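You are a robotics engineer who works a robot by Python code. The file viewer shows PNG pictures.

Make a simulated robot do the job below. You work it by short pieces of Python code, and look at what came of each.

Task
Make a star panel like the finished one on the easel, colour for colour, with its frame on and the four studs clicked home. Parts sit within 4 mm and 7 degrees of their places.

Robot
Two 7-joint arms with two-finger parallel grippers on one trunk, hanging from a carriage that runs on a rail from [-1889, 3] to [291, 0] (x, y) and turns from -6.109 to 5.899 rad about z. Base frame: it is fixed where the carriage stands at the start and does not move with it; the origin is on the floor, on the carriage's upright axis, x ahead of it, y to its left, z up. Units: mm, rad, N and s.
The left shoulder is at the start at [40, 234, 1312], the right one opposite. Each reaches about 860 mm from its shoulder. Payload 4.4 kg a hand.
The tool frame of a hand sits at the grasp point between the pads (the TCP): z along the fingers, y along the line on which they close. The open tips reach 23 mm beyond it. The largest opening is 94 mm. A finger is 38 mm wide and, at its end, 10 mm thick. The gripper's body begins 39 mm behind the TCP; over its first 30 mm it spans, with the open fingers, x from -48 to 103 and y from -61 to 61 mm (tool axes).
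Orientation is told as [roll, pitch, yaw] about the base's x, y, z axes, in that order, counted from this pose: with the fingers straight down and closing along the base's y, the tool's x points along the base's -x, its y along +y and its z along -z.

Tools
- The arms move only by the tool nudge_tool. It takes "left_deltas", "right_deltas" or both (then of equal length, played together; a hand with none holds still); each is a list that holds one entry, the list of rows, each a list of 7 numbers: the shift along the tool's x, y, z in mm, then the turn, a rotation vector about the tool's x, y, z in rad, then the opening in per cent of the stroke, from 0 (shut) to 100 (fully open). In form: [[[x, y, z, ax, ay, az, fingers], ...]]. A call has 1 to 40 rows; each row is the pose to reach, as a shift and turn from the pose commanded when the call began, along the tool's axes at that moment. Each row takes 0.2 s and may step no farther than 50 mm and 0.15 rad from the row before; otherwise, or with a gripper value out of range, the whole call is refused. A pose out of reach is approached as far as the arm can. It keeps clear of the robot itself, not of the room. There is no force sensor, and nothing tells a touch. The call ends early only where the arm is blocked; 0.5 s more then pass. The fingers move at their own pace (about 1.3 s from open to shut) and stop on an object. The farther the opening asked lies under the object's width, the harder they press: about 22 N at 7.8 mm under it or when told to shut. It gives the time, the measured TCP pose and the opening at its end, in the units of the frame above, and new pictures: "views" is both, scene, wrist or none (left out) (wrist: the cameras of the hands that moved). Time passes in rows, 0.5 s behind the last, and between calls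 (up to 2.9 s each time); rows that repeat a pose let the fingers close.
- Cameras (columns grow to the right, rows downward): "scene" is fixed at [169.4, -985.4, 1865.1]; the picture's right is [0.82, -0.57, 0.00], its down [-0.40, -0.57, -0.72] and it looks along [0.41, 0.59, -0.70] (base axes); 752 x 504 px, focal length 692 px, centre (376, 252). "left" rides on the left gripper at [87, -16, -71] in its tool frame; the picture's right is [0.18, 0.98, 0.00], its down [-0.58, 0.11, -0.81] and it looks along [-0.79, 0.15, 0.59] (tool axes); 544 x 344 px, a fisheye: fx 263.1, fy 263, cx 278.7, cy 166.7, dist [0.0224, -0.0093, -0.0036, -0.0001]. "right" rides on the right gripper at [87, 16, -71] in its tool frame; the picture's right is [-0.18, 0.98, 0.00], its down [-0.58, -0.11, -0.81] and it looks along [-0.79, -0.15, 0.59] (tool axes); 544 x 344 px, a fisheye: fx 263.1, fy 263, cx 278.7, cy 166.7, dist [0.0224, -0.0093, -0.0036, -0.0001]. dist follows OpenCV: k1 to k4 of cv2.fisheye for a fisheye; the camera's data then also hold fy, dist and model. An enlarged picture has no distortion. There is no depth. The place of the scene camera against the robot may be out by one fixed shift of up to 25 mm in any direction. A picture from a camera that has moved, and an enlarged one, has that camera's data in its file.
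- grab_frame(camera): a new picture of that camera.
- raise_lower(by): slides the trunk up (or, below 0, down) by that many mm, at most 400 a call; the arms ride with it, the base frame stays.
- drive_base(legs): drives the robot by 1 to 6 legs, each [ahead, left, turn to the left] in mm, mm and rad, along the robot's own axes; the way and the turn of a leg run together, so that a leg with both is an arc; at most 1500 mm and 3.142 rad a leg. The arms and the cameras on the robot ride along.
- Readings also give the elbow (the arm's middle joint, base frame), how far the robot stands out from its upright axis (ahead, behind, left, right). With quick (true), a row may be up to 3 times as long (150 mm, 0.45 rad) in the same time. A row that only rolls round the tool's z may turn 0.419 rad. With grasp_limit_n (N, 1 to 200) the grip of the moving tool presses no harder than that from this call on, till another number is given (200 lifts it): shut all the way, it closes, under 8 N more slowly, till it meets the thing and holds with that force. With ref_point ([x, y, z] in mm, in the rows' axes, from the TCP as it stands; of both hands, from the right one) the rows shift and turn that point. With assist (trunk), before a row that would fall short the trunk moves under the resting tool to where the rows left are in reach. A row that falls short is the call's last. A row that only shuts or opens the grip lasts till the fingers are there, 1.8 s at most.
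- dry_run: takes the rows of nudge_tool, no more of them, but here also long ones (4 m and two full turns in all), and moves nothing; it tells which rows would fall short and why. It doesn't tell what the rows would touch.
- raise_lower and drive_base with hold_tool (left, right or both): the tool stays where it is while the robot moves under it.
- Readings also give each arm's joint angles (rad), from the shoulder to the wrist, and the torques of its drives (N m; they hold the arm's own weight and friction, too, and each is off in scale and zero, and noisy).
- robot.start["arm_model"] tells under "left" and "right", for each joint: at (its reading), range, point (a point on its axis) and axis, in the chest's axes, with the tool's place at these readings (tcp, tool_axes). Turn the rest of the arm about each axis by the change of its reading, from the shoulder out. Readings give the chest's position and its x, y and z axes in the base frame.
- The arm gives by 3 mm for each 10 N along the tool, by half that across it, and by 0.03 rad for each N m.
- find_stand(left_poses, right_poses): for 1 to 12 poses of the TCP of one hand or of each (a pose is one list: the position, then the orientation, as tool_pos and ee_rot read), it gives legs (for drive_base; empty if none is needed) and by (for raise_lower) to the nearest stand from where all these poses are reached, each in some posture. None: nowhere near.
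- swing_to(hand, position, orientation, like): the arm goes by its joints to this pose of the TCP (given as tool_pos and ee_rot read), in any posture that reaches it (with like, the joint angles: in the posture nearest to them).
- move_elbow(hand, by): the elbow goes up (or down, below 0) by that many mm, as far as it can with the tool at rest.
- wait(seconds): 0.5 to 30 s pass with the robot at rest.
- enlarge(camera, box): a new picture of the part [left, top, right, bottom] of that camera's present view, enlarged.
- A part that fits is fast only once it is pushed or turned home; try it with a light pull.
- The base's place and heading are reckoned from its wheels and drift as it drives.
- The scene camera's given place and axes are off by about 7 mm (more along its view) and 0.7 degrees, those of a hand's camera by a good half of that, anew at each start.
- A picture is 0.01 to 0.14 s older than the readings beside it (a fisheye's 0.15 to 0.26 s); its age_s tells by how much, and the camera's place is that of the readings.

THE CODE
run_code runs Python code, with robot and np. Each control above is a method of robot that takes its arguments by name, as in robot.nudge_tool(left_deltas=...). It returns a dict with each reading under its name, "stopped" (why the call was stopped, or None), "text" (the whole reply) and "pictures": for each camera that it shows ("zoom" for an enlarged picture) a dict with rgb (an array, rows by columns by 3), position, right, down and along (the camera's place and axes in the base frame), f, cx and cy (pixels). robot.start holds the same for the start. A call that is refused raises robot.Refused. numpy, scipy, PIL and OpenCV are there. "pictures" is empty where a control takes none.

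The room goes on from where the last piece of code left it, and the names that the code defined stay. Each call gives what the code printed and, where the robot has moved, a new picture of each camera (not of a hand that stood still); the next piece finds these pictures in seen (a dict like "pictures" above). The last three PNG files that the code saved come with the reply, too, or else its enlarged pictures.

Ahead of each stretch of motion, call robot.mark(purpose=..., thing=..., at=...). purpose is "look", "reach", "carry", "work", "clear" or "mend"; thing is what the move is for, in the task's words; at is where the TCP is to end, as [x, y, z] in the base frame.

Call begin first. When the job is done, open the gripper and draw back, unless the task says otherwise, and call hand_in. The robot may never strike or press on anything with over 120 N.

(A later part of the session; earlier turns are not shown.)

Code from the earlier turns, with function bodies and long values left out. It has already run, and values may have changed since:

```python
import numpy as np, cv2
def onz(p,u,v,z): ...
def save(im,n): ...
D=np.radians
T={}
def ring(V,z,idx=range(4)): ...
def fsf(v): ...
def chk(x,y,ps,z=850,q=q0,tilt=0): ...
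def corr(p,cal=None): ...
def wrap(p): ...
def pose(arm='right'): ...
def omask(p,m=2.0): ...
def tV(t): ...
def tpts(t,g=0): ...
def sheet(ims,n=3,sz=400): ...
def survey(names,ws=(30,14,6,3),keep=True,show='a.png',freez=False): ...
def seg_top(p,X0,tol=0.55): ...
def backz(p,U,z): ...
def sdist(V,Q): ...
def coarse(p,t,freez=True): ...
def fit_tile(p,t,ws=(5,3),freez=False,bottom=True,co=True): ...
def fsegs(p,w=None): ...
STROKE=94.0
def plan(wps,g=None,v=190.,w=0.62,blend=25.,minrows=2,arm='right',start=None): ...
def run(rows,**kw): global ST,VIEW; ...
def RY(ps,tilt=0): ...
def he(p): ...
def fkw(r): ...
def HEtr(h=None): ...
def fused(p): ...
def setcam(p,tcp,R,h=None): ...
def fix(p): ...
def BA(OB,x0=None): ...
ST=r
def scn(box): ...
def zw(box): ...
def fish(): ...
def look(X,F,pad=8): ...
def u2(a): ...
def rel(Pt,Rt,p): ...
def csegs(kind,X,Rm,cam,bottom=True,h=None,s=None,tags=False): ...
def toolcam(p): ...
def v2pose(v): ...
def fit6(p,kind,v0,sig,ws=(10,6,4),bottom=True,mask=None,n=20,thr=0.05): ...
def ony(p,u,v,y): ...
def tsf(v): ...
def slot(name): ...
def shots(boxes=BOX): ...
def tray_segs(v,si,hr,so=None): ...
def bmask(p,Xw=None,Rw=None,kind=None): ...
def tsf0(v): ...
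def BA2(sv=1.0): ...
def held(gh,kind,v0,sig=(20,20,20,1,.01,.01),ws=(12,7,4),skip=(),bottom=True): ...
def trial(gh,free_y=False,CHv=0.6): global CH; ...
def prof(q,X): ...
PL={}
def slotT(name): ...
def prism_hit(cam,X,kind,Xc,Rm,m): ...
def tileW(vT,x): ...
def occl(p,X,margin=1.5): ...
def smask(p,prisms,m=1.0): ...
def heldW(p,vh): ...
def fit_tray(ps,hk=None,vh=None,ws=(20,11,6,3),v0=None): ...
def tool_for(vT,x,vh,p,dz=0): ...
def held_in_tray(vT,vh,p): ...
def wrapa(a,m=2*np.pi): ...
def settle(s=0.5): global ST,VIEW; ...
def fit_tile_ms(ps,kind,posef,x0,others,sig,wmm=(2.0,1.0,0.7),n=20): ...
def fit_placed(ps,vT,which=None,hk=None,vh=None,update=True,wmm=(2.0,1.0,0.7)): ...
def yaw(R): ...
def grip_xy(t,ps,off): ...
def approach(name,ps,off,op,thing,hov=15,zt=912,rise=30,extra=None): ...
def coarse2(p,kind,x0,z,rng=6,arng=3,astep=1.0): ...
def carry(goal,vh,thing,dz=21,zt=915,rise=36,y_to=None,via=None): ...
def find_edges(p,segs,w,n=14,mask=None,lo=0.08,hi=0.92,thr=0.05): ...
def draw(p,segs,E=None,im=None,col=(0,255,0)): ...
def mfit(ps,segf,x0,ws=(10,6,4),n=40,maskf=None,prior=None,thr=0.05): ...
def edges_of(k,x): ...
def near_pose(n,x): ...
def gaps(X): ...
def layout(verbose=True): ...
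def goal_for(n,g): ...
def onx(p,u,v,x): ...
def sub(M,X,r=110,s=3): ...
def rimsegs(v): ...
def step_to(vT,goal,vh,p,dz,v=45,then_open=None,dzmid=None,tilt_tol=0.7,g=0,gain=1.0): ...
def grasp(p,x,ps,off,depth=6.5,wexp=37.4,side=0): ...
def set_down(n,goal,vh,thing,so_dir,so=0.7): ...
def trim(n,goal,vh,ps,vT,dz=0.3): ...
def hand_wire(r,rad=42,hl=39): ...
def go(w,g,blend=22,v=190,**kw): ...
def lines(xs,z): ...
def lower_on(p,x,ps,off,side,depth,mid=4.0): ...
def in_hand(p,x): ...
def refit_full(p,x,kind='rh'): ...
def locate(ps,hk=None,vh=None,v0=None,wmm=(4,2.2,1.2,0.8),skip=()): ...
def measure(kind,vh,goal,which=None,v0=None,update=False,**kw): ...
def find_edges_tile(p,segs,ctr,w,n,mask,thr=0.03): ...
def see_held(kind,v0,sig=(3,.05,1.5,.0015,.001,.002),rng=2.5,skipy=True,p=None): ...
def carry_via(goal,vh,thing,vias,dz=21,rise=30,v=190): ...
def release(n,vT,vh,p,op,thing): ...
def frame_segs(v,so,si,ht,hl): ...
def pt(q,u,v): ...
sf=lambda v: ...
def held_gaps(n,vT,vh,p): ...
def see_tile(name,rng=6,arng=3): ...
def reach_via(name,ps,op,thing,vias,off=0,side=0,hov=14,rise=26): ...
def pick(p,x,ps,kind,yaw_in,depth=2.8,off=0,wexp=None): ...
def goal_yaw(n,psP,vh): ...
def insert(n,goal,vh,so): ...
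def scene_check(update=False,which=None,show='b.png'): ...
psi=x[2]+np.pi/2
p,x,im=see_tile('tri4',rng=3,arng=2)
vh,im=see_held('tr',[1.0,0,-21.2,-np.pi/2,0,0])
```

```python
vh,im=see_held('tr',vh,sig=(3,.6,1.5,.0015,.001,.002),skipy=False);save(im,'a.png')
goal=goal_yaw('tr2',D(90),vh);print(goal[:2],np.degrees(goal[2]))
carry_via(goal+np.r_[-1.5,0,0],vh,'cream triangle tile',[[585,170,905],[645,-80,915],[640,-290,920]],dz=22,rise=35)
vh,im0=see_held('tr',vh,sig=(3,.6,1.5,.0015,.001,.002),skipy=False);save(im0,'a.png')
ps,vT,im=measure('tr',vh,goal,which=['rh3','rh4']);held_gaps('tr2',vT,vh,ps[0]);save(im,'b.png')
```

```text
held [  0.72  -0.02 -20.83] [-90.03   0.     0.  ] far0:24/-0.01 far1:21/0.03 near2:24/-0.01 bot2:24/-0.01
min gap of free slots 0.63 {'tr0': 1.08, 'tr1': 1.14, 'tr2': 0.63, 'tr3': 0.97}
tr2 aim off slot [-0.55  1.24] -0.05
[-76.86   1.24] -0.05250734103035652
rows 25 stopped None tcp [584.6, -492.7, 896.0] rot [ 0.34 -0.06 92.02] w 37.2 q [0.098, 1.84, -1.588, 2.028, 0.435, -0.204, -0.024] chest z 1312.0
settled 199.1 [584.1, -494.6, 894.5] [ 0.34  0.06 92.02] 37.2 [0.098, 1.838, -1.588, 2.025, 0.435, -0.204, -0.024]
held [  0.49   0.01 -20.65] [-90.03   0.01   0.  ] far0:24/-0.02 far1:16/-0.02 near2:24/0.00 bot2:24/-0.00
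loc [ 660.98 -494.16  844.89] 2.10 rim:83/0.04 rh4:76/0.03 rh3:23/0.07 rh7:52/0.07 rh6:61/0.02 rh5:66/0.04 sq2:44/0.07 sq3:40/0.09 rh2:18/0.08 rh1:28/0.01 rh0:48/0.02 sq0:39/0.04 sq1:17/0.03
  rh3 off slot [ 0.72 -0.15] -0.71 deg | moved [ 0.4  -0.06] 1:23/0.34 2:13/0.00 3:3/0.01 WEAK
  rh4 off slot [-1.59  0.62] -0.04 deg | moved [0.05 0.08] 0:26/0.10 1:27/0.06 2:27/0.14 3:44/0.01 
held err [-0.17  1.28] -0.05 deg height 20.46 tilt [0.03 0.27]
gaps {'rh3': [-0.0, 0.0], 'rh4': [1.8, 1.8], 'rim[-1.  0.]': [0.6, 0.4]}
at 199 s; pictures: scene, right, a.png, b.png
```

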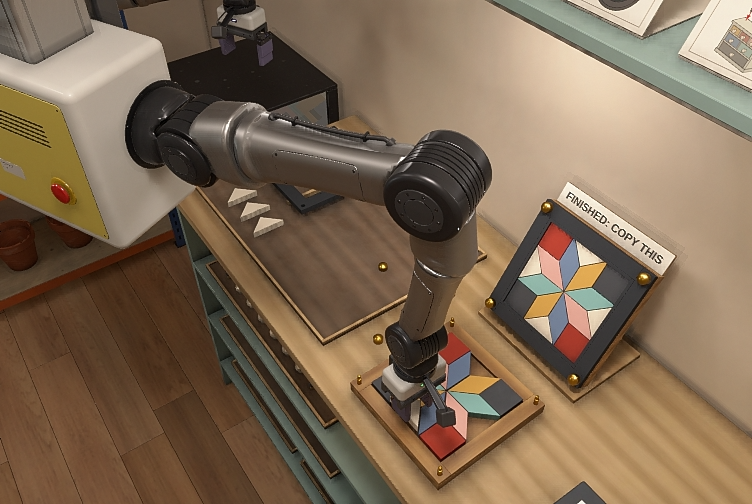

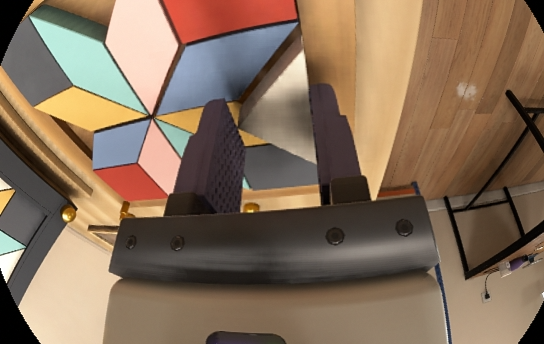

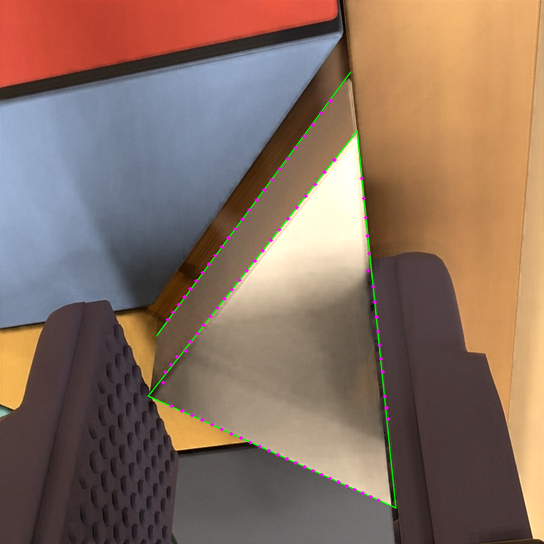

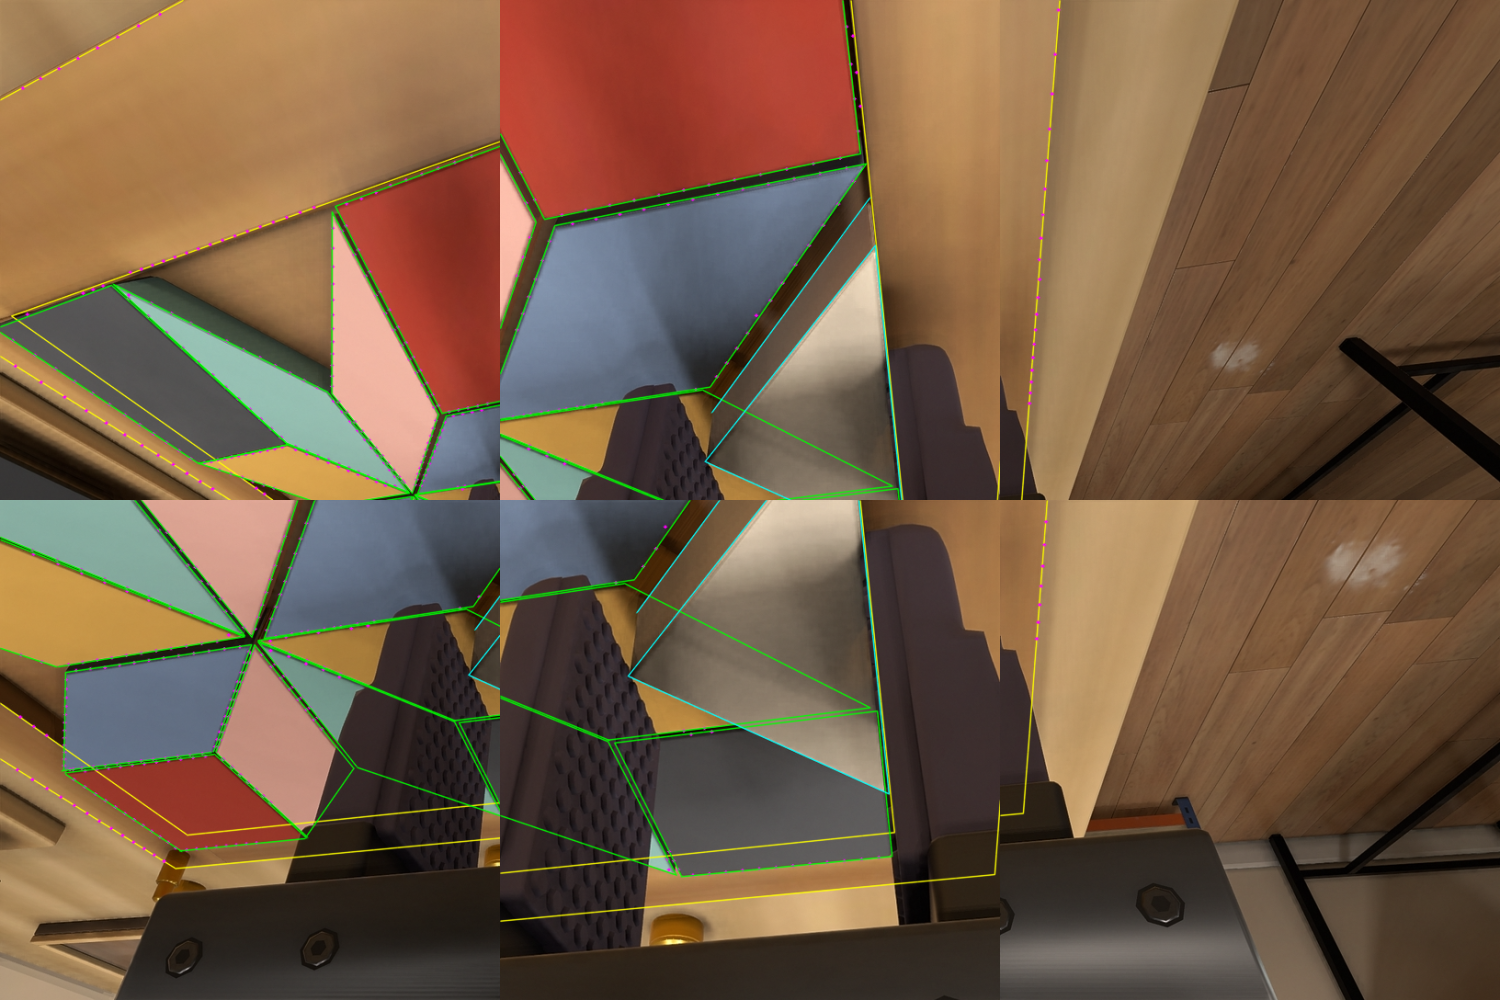

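```python
step_to(vT,goal+np.r_[-1.3,-0.2,0],vh,ps[0],11.0,v=35,dzmid=17.5);settle()
ps,vT,im=measure('tr',vh,goal,v0=vT);mg,dz=held_gaps('tr2',vT,vh,ps[0]);save(im,'b.png')
```

```text
rows 4 stopped None tcp [582.5, -496.0, 884.6] rot [ 0.34  0.06 92.02] w 37.2 q [0.112, 1.813, -1.607, 1.998, 0.421, -0.202, -0.014] chest z 1312.0
settled 200.6 [582.6, -496.1, 884.5] [ 0.34  0.06 92.02] 37.2 [0.112, 1.812, -1.607, 1.998, 0.421, -0.202, -0.014]
loc [ 660.91 -494.31  845.85] 2.08 rim:76/0.04 rh4:50/0.03 rh7:42/0.07 rh6:56/0.03 rh5:62/0.06 sq2:45/0.07 sq3:37/0.09 rh3:22/0.12 rh2:11/0.03 rh1:25/0.01 rh0:48/0.03 sq0:29/0.05 sq1:7/0.05
held err [-0.86 -0.93] -0.03 deg height 10.41 tilt [0.05 0.29]
gaps {'rh3': [2.0, 2.1], 'rh4': [0.7, 0.7], 'rim[-1.  0.]': [-0.1, -0.2]}
at 201 s; pictures: scene, right, b.png
```

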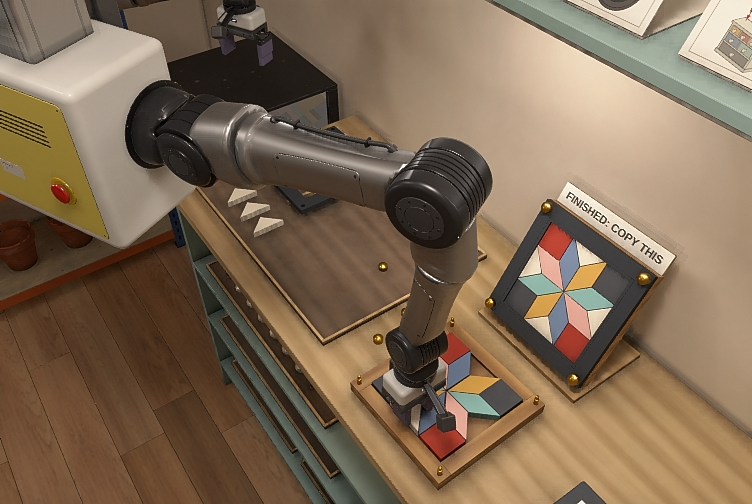

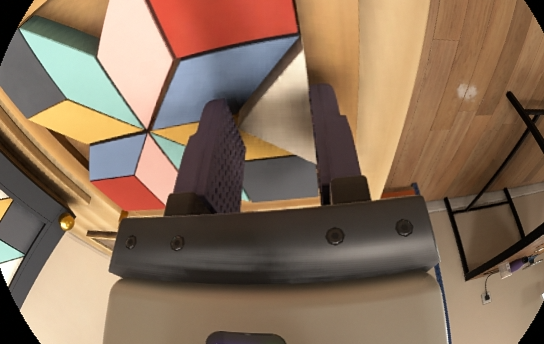

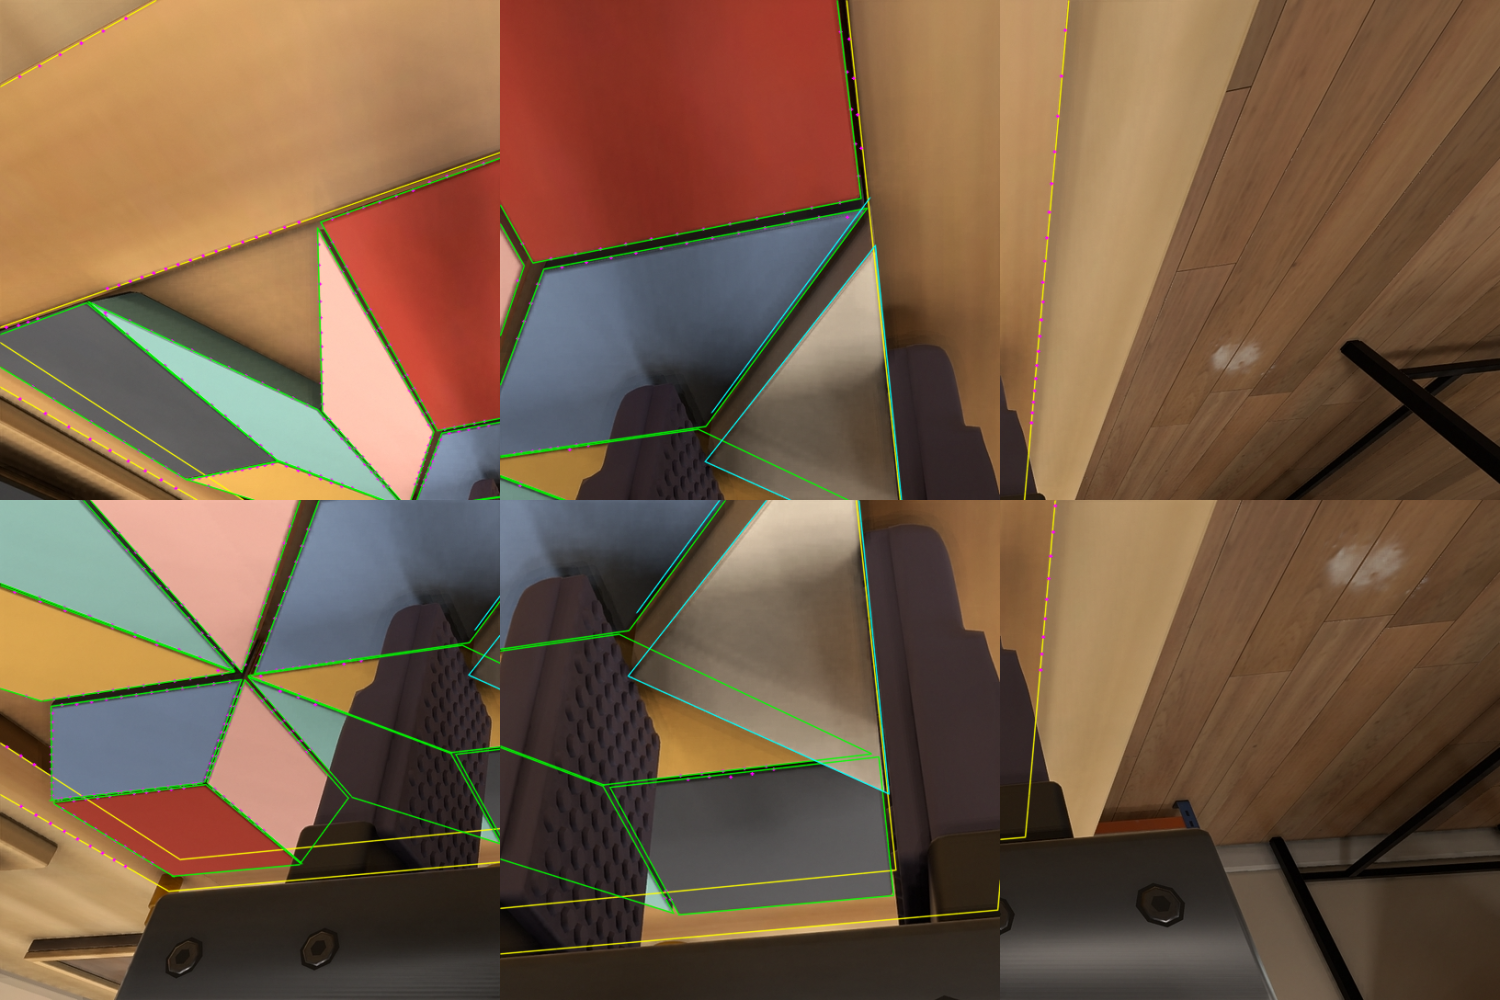

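```python
dzr=22.8+vh[2]+2.4
step_to(vT,goal+np.r_[0.7,-0.2,0],vh,ps[0],dzr,v=22,dzmid=dz-0.5);settle()
ps,vT,im=measure('tr',vh,goal,v0=vT);mg,dz=held_gaps('tr2',vT,vh,ps[0]);save(im,'b.png');print(dzr)
vh2,im0=see_held('tr',vh,sig=(3,.6,1.5,.0015,.001,.002),skipy=False);save(im0,'a.png')
```

```text
rows 4 stopped None tcp [585.4, -495.6, 876.9] rot [ 0.34  0.06 92.02] w 37.2 q [0.105, 1.792, -1.595, 1.983, 0.428, -0.206, -0.019] chest z 1312.0
settled 202.2 [585.3, -495.5, 876.9] [ 0.34  0.06 92.02] 37.2 [0.105, 1.792, -1.595, 1.983, 0.428, -0.206, -0.019]
loc [ 660.82 -493.79  845.11] 2.09 rim:67/0.04 rh4:38/0.27 rh7:38/0.08 rh6:54/0.02 rh5:62/0.05 sq2:45/0.07 sq3:36/0.10 rh3:18/0.30 rh2:10/0.11 rh1:25/0.01 rh0:48/0.04 sq0:26/0.07 sq1:9/0.13
held err [ 1.49 -0.12] -0.05 deg height 3.73 tilt [0.04 0.33]
gaps {'rh3': [-0.2, -0.1], 'rh4': [-0.3, -0.4], 'rim[-1.  0.]': [2.2, 2.1]}
4.550976238149206
held [  0.6   -0.03 -20.71] [-90.04   0.01   0.  ] far0:24/-0.00 far1:19/0.03 near2:24/-0.00 bot2:20/0.10
at 202 s; pictures: scene, right, b.png, a.png
```

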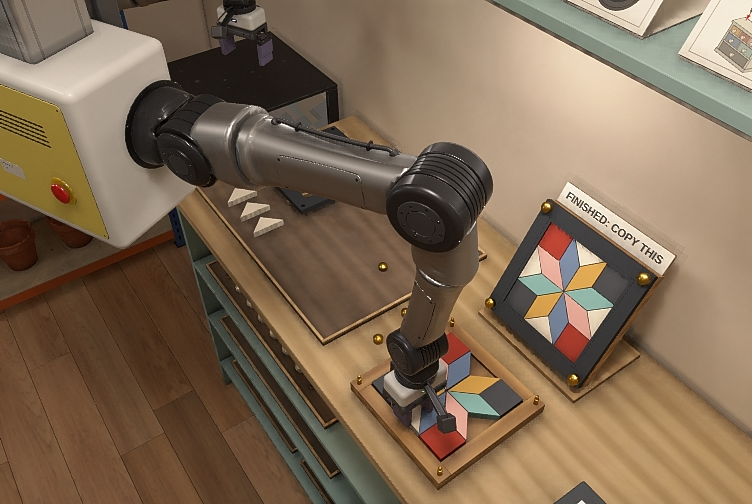

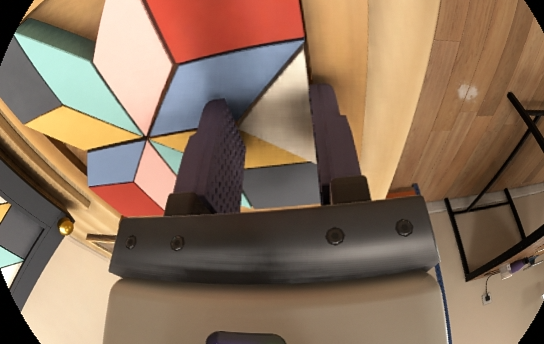

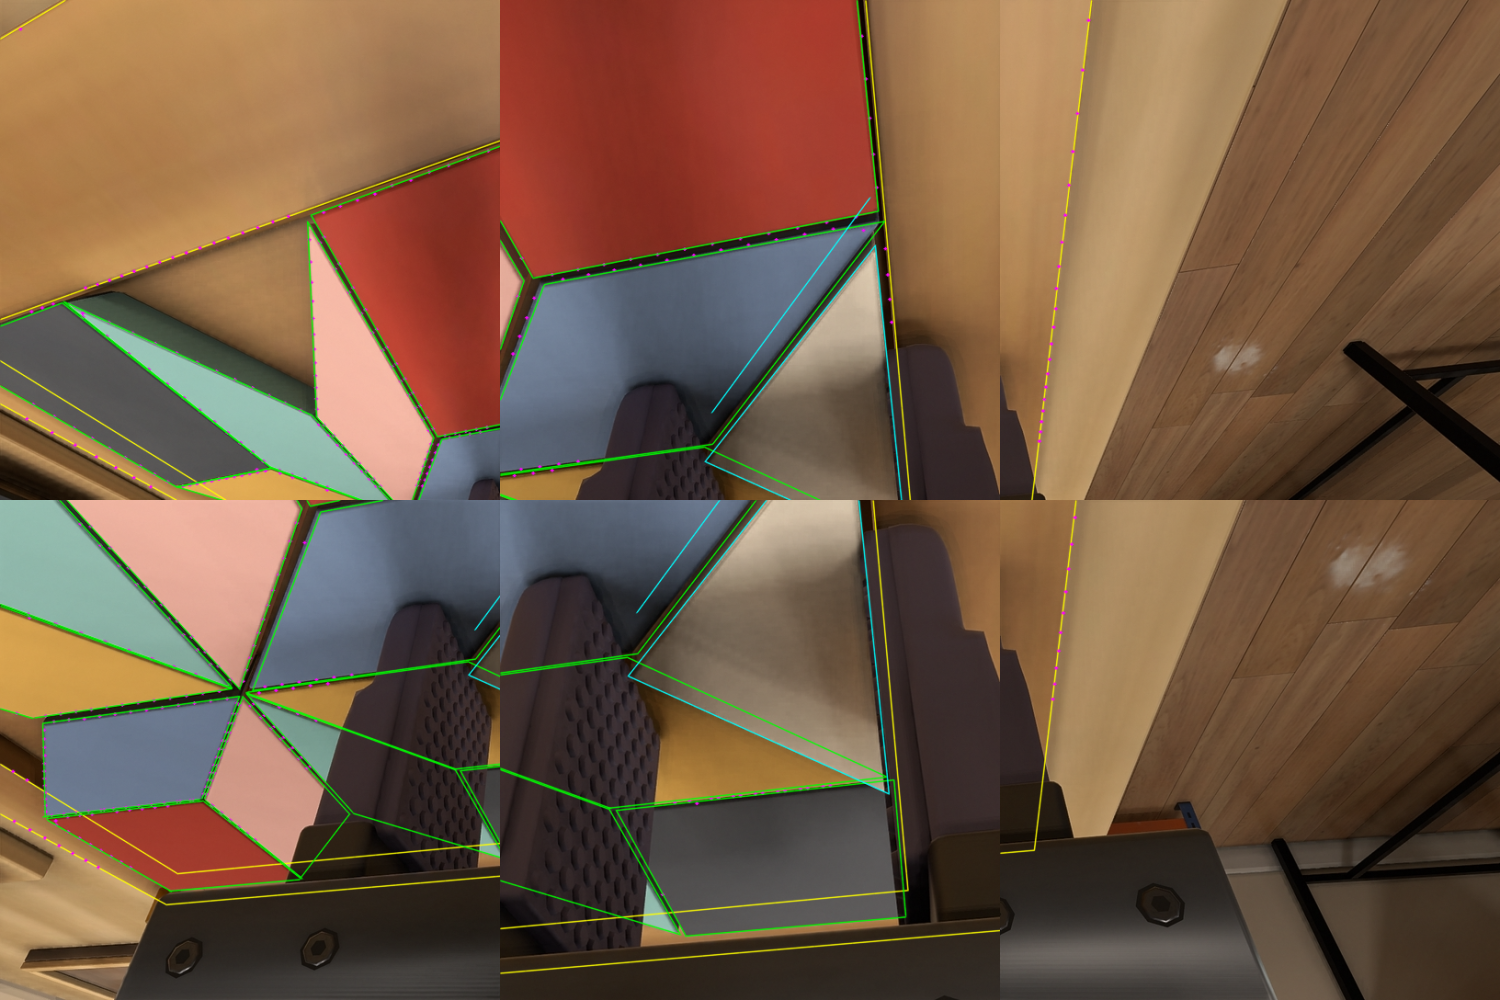

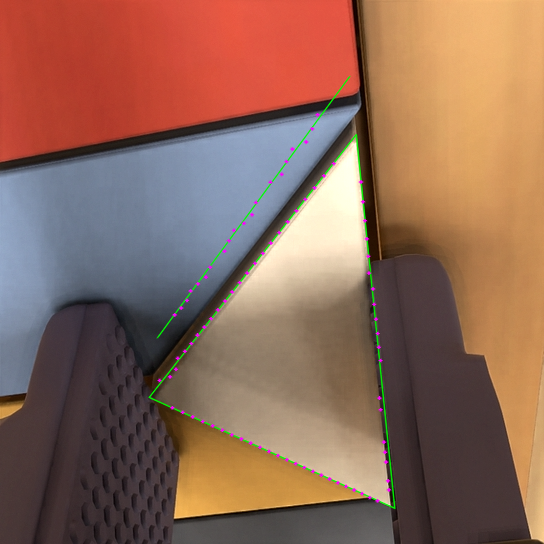

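```python
def release(n,vT,vh,p,op,thing):
    x,dz,tl=held_in_tray(vT,vh,p);robot.mark(purpose="clear",thing=thing,at=list(ST['right_tool_pos']))
    up=max(0,22.8+vh[2]+2.3-dz)
    rows=[[0,0,0,0,0,0,op/STROKE*100]] if up<0.4 else [[0,0,-float(up),0,0,0,0],[0,0,-float(up),0,0,0,op/STROKE*100]]
    run(rows);PL[n]=(n[:2],x)
release('tr2',vT,vh,ps[0],48,'cream triangle tile')
psi=T['tri3']['a']+np.pi/2
reach_via('tri3',psi,48,'cream triangle tile',[[640,-290,920],[645,-80,912]])
p,x,im=see_tile('tri3');save(im,'a.png')
vTS=scene_check(update=True,show='c.png')
```

```text
rows 2 stopped None tcp [584.3, -496.9, 879.4] rot [-0.06 -0.4  92.02] w 48.1 q [0.127, 1.798, -1.62, 1.983, 0.405, -0.195, -0.002] chest z 1312.0
rows 20 stopped None tcp [614.4, 101.4, 878.1] rot [   0.29    0.   -179.97] w 48.1 q [0.581, 0.419, -1.274, 1.944, 0.681, -1.703, -1.377] chest z 1314.3
settled 208.1 [614.7, 101.0, 878.2] [  0.29   0.06 179.97] 48.1 [0.579, 0.419, -1.274, 1.946, 0.681, -1.702, -1.377]
[615.97 102.43   1.57 843.98] ('far', 0):24/0.0 ('far', 1):24/-0.0 ('near', 2):24/0.0 ('bot', 2):24/-0.0
tri3 seen d [0.08 1.57] da 0.01 dz 0.73
scene tray [ 661.29 -495.69  843.42] 1.88 0:27/0.7 1:64/0.1 2:86/0.2 3:39/0.1 4:25/0.2 5:36/-0.4 6:50/-0.1 7:53/0.1 8:65/0.3
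  rh4 off slot [-1.11 -0.11] -0.52 deg | moved [ 0.53 -0.64]
  rh3 off slot [0.74 0.4 ] -0.18 deg | moved [0.42 0.49]
  rh2 off slot [ 0.26 -0.4 ] -0.40 deg | moved [0.25 0.02]
  rh1 off slot [0.37 0.03] -0.28 deg | moved [0.01 0.  ]
  rh0 off slot [0.2  0.52] -0.22 deg | moved [-0.  0.]
  rh7 off slot [ 0.41 -0.67] 0.36 deg | moved [0. 0.]
  rh6 off slot [ 0.69 -0.54] -0.05 deg | moved [-0.  0.]
  rh5 off slot [0.53 0.2 ] 0.19 deg | moved [0. 0.]
  sq1 off slot [-0.07  0.18] -0.30 deg | moved [0.   0.02]
  sq2 off slot [0.01 0.13] 0.27 deg | moved [0.   0.01]
  sq0 off slot [0.35 0.53] -0.05 deg | moved [ 0.01 -0.  ]
  sq3 off slot [0.31 0.47] 0.42 deg | moved [-0.    0.01]
  tr2 off slot [1.47 1.23] -0.23 deg | moved [0.54 0.12]
at 208 s; pictures: scene, right, a.png, c.png
```

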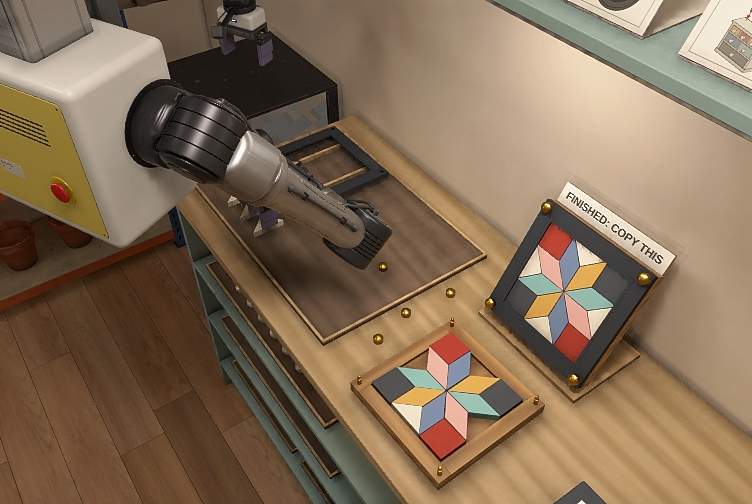

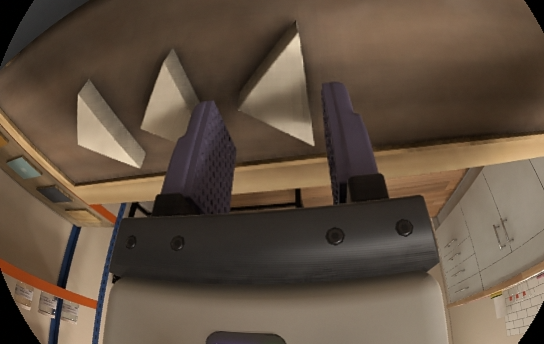

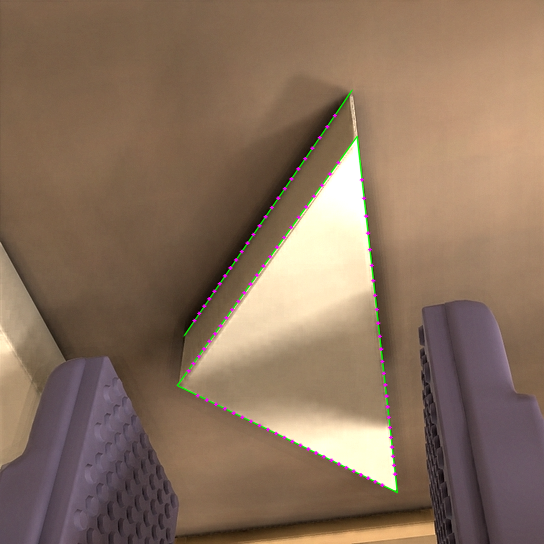

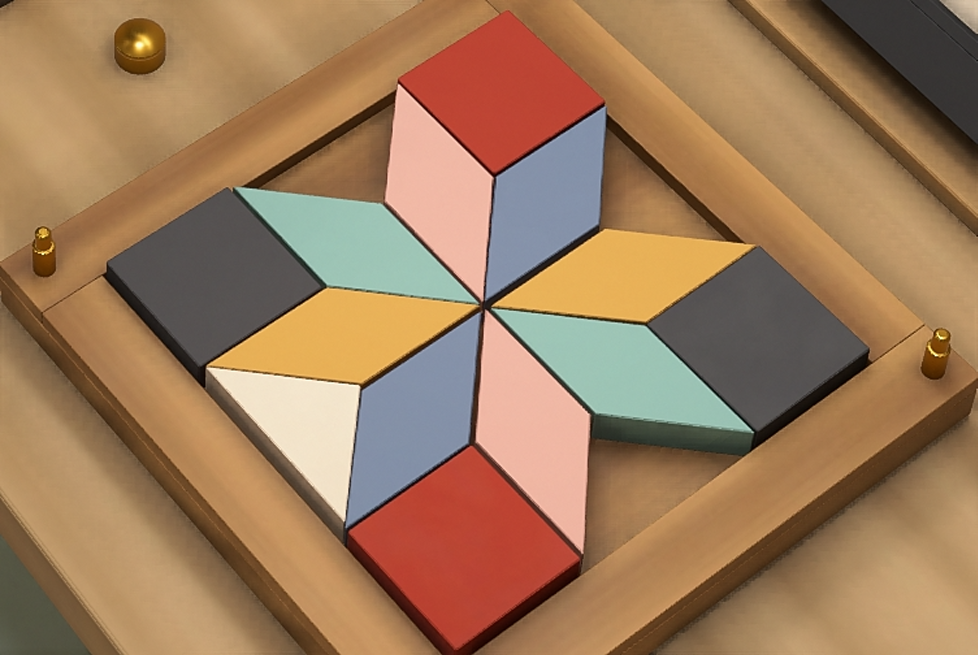

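```python
psi=x[2]+np.pi/2
vh,im=pick(p,x,psi,'tr',-np.pi/2,depth=2.6);save(im,'a.png')
TRS=dict(sig=(3,.6,1.5,.0015,.001,.002),skipy=False)
goal=goal_yaw('tr1',0,vh);print(goal[:2],np.degrees(goal[2]), np.degrees(yaw(pose()[1])))
```

```text
rows 4 stopped None tcp [617.1, 102.4, 863.6] rot [  0.29   0.   179.97] w 37.1 q [0.572, 0.415, -1.285, 1.908, 0.667, -1.669, -1.391] chest z 1314.2
held [  0.59  -0.   -19.74] [-89.98  -0.    -0.  ] far0:24/-0.00 near2:23/0.02 bot2:24/0.00
depth 3.1
min gap of free slots 0.97 {'tr0': 1.08, 'tr1': 1.05, 'tr3': 0.97}
tr1 aim off slot [0.22 0.08] -0.14
[ 0.22 76.39] -90.13934200705457 179.96604345059157
at 210 s; pictures: scene, right, a.png
```

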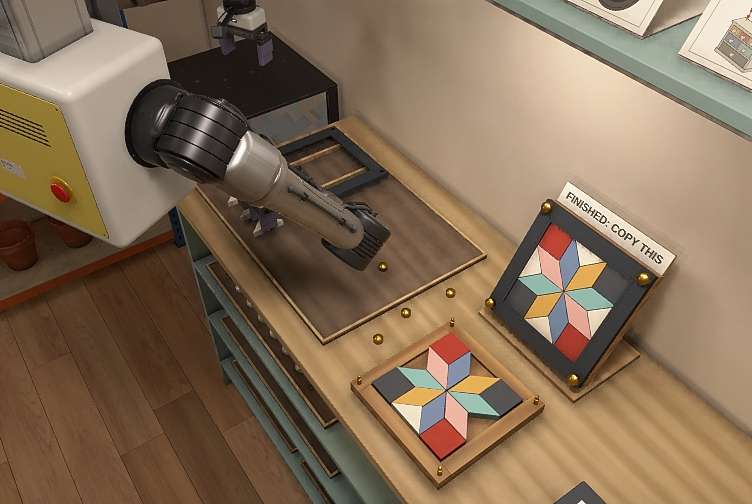

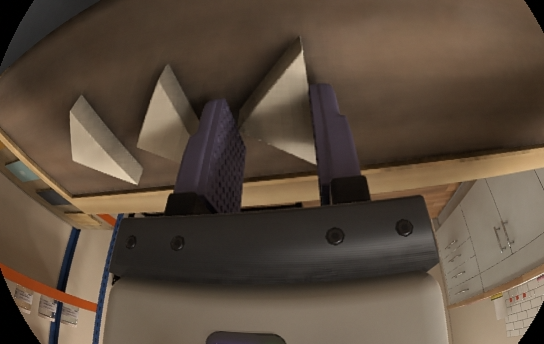

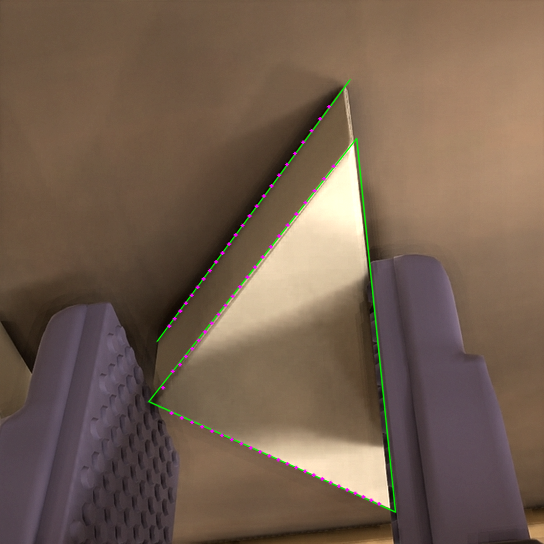

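```python
carry_via(goal+np.r_[0,1.0,0],vh,'cream triangle tile',[[645,-60,912],[655,-260,915]],dz=22)
vh,im0=see_held('tr',vh,**TRS);save(im0,'a.png')
ps,vT,im=measure('tr',vh,goal);held_gaps('tr1',vT,vh,ps[0])
step_to(vT,goal+np.r_[0,0.8,0],vh,ps[0],11.0,v=35,dzmid=17.5);settle()
ps,vT,im=measure('tr',vh,goal,v0=vT);mg,dz=held_gaps('tr1',vT,vh,ps[0]);save(im,'b.png')
```

```text
rows 29 stopped None tcp [657.5, -417.3, 893.4] rot [ 0.   -0.06  2.01] w 37.1 q [-0.393, 1.815, -0.901, 2.072, 0.785, -0.368, 1.384] chest z 1312.2
settled 216.6 [657.7, -417.1, 893.4] [-0.06 -0.06  2.01] 37.1 [-0.393, 1.815, -0.901, 2.072, 0.785, -0.37, 1.382]
held [  1.34  -0.41 -20.58] [-89.97  -0.01   0.  ] far0:23/0.02 far1:24/0.44 near2:24/0.06 bot2:24/0.01
loc [ 661.02 -494.96  845.28] 2.04 rim:91/0.04 rh4:62/0.04 rh3:69/0.11 rh2:72/0.21 rh5:49/0.04 sq1:44/0.07 sq2:48/0.04 tr2:36/0.06 rh1:20/0.01 rh0:17/0.02 rh7:26/0.01 rh6:48/0.04 sq3:37/0.06 sq0:18/0.04
held err [0.16 0.65] 0.19 deg height 19.59 tilt [0.12 0.05]
gaps {'rh1': [1.5, 1.8], 'rh2': [1.6, 2.0], 'rim[0. 1.]': [0.5, 0.5]}
rows 3 stopped None tcp [657.7, -418.2, 884.7] rot [-0.06 -0.17  1.66] w 37.1 q [-0.398, 1.787, -0.888, 2.053, 0.791, -0.384, 1.372] chest z 1312.2
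settled 218.0 [657.7, -418.1, 884.8] [-0.06 -0.17  1.66] 37.1 [-0.398, 1.787, -0.888, 2.054, 0.791, -0.384, 1.374]
loc [ 660.73 -495.1   845.15] 2.10 rim:78/0.04 rh4:58/0.03 rh3:67/0.13 rh2:73/0.22 rh5:40/0.05 sq1:45/0.08 sq2:44/0.04 tr2:36/0.06 rh1:20/0.01 rh0:13/0.02 rh7:25/0.02 rh6:48/0.04 sq3:28/0.02 sq0:9/0.07
held err [0.23 0.98] -0.26 deg height 10.95 tilt [0.15 0.03]
gaps {'rh1': [1.8, 1.7], 'rh2': [2.2, 2.2], 'rim[0. 1.]': [0.4, -0.1]}
at 218 s; pictures: scene, right, a.png, b.png
```

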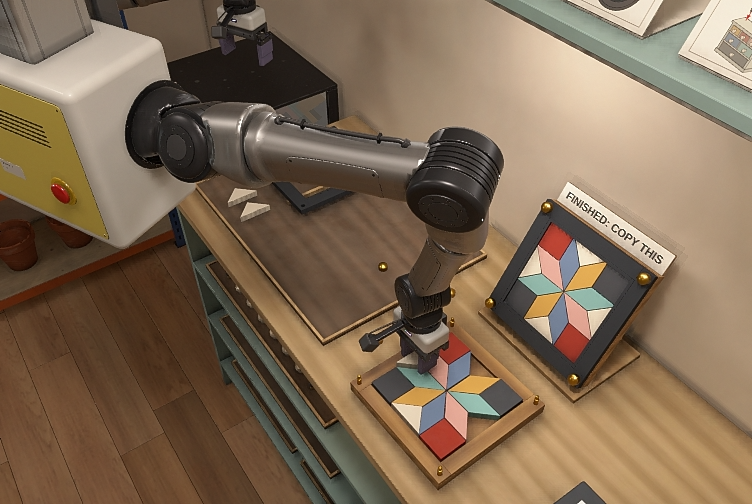

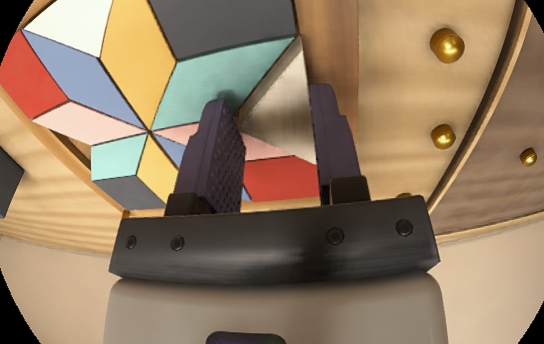

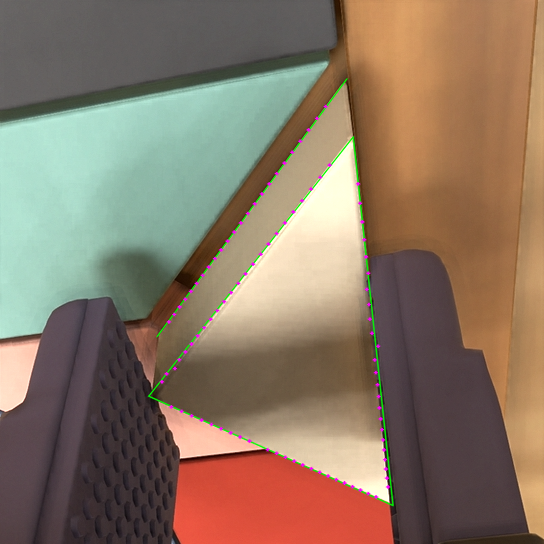

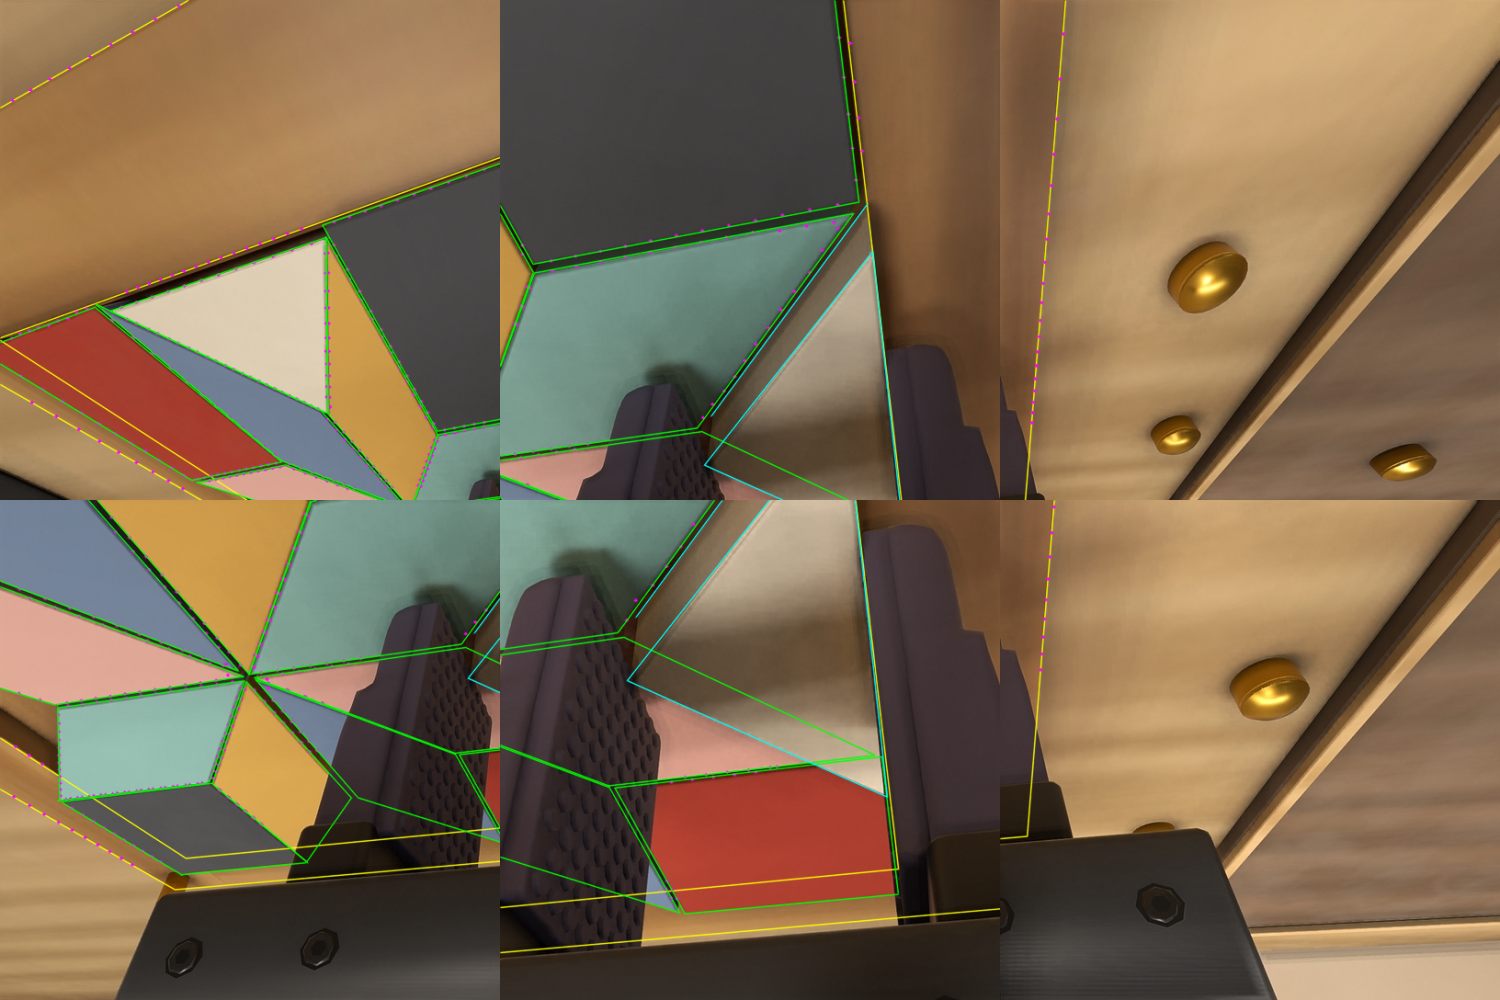

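```python
STV=[zw([410,10,490,90]),zw([410,100,480,170]),zw([495,125,544,185])]
vh,im0=see_held('tr',[0.6,0,-19.8,-np.pi/2,0,0])
mg,dz=held_gaps('tr1',vT,vh,ps[0])
dzr=22.8+vh[2]+2.4
step_to(vT,goal+np.r_[0,-0.1,0],vh,ps[0],dzr,v=22,dzmid=dz-0.5);settle()
ps,vT,im=measure('tr',vh,goal,v0=vT);mg,dz=held_gaps('tr1',vT,vh,ps[0]);save(im,'b.png');print(dzr)
```

```text
held [  0.55  -0.   -19.79] [-89.98  -0.    -0.  ] far0:23/0.00 near2:24/0.01 bot2:24/0.02
gaps {'rh1': [2.6, 2.5], 'rh2': [1.9, 1.9], 'rim[0. 1.]': [0.0, -0.5]}
rows 4 stopped None tcp [658.6, -418.8, 880.0] rot [-0.06 -0.06  2.12] w 37.1 q [-0.41, 1.772, -0.873, 2.035, 0.805, -0.386, 1.342] chest z 1312.2
settled 219.6 [658.6, -418.9, 879.9] [-0.06 -0.06  2.12] 37.1 [-0.408, 1.772, -0.874, 2.035, 0.803, -0.386, 1.344]
loc [ 660.65 -495.39  845.74] 2.10 rim:68/0.04 rh4:55/0.03 rh3:64/0.10 rh2:67/0.26 rh5:38/0.05 sq1:45/0.11 sq2:39/0.05 tr2:36/0.06 rh1:18/0.09 rh0:10/0.01 rh7:25/0.03 rh6:48/0.05 sq3:28/0.02 sq0:8/0.23
held err [0.81 0.15] 0.19 deg height 6.29 tilt [0.1  0.03]
gaps {'rh1': [0.7, 1.0], 'rh2': [1.7, 2.1], 'rim[0. 1.]': [1.0, 1.0]}
5.410671359549456
at 220 s; pictures: scene, right, b.png
```

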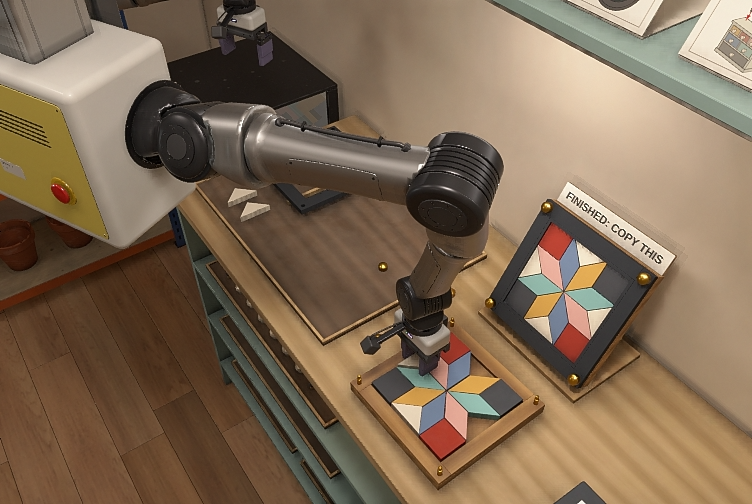

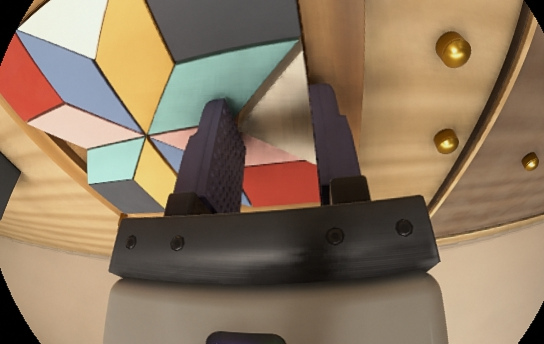

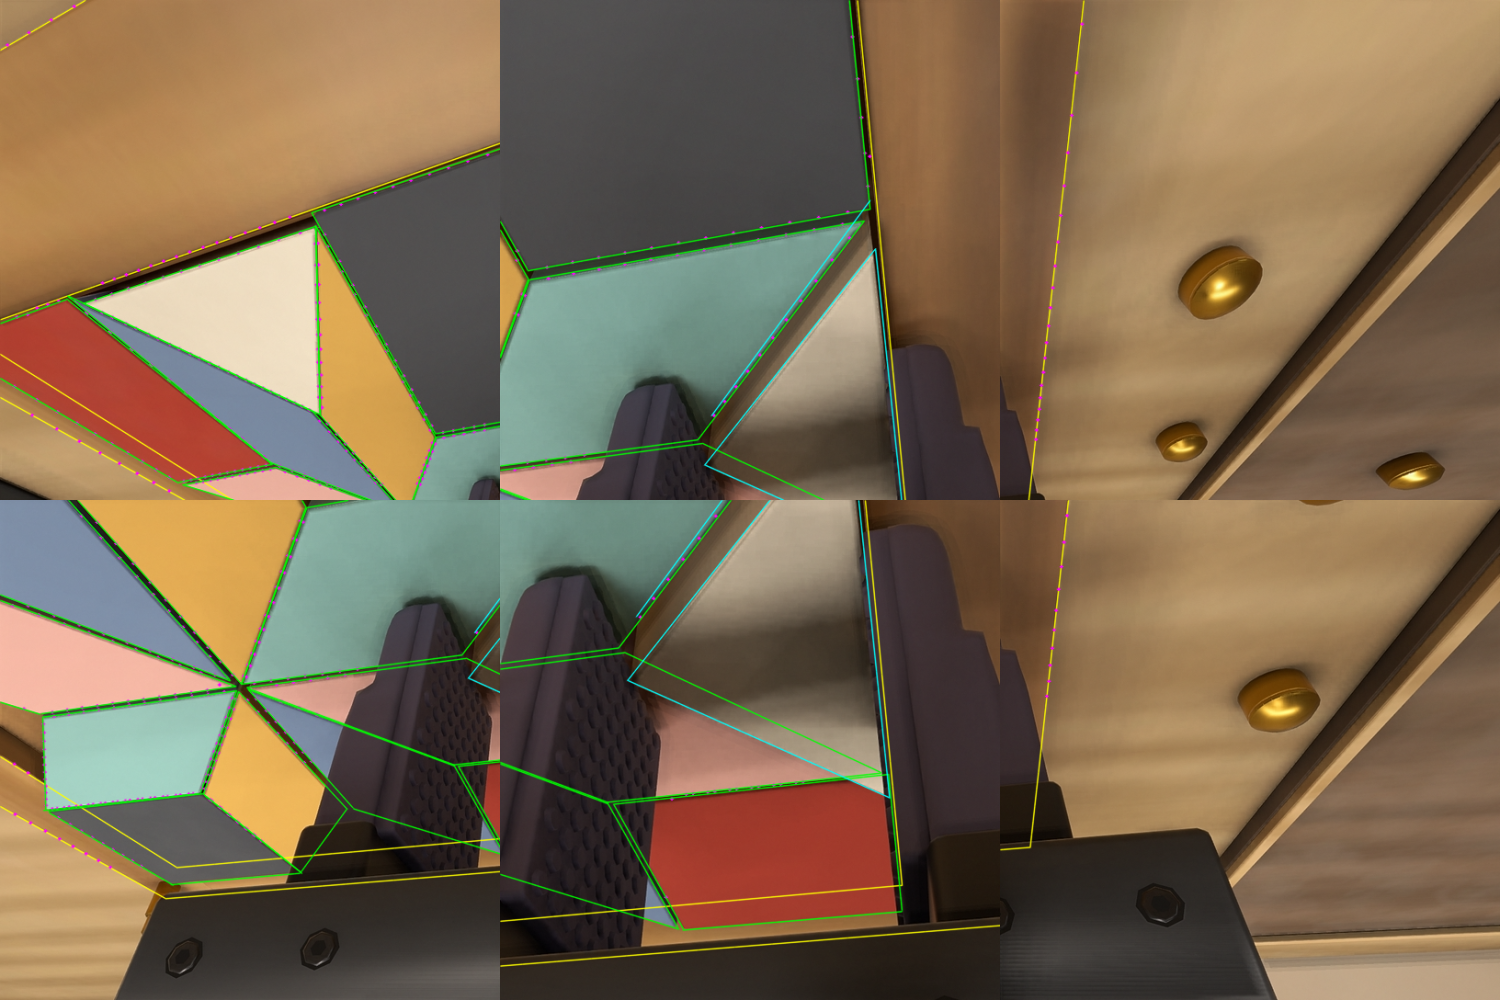

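```python
STV+=[zw([415,10,495,90]),zw([412,105,482,175]),zw([495,130,544,190])]
release('tr1',vT,vh,ps[0],48,'cream triangle tile')
psi=T['tri2']['a']-np.pi/2
reach_via('tri2',psi,48,'cream triangle tile',[[655,-260,912],[642,-40,905]])
p,x,im=see_tile('tri2');save(im,'a.png')
vTS=scene_check(update=True,show='c.png')
```

```text
rows 1 stopped None tcp [658.5, -418.9, 879.8] rot [-0.06 -0.06  2.12] w 48.0 q [-0.408, 1.772, -0.874, 2.035, 0.803, -0.386, 1.344] chest z 1312.2
rows 19 stopped None tcp [618.0, 165.5, 879.4] rot [ 0.    0.11 -0.06] w 48.0 q [0.419, 0.162, -1.002, 1.78, 0.457, -1.852, 1.522] chest z 1312.2
settled 225.1 [617.6, 164.7, 878.6] [ 0.11  0.11 -0.06] 48.0 [0.417, 0.164, -1.002, 1.782, 0.457, -1.852, 1.522]
[617.83 165.09   1.57 843.2 ] ('near', 0):24/0.2 ('far', 1):24/0.0 ('far', 2):24/0.1 ('bot', 0):24/-0.1
tri2 seen d [1.8  0.18] da -0.02 dz -0.06
scene tray [ 661.29 -495.66  843.42] 1.88 1:64/0.1 2:86/0.1 3:39/0.1 5:36/-0.4 6:51/-0.0 7:53/0.1 8:65/0.3
  rh4 off slot [-1.11 -0.14] -0.52 deg | moved [-0.01 -0.03]
  rh3 off slot [0.74 0.37] -0.18 deg | moved [ 0.   -0.03]
  rh2 off slot [ 0.26 -0.43] -0.41 deg | moved [ 0.   -0.03]
  rh1 off slot [ 0.75 -0.04] -0.22 deg | moved [ 0.38 -0.07]
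  rh0 off slot [-0.04  0.42] -0.38 deg | moved [-0.24 -0.1 ]
  rh7 off slot [ 0.41 -0.7 ] 0.35 deg | moved [-0.   -0.03]
  rh6 off slot [ 0.69 -0.57] -0.05 deg | moved [-0.   -0.03]
  rh5 off slot [0.53 0.17] 0.19 deg | moved [-0.   -0.03]
  sq1 off slot [-0.08  0.15] -0.28 deg | moved [-0.01 -0.03]
  sq2 off slot [0.01 0.1 ] 0.27 deg | moved [-0.   -0.03]
  sq0 off slot [0.31 0.5 ] -0.05 deg | moved [-0.04 -0.03]
  sq3 off slot [0.31 0.46] 0.38 deg | moved [ 0.   -0.02]
  tr2 off slot [1.47 1.21] -0.23 deg | moved [-0.   -0.03]
  tr1 off slot [ 0.33 -0.47] -0.49 deg | moved [-0.7 -0.7]
at 225 s; pictures: scene, right, a.png, c.png
```

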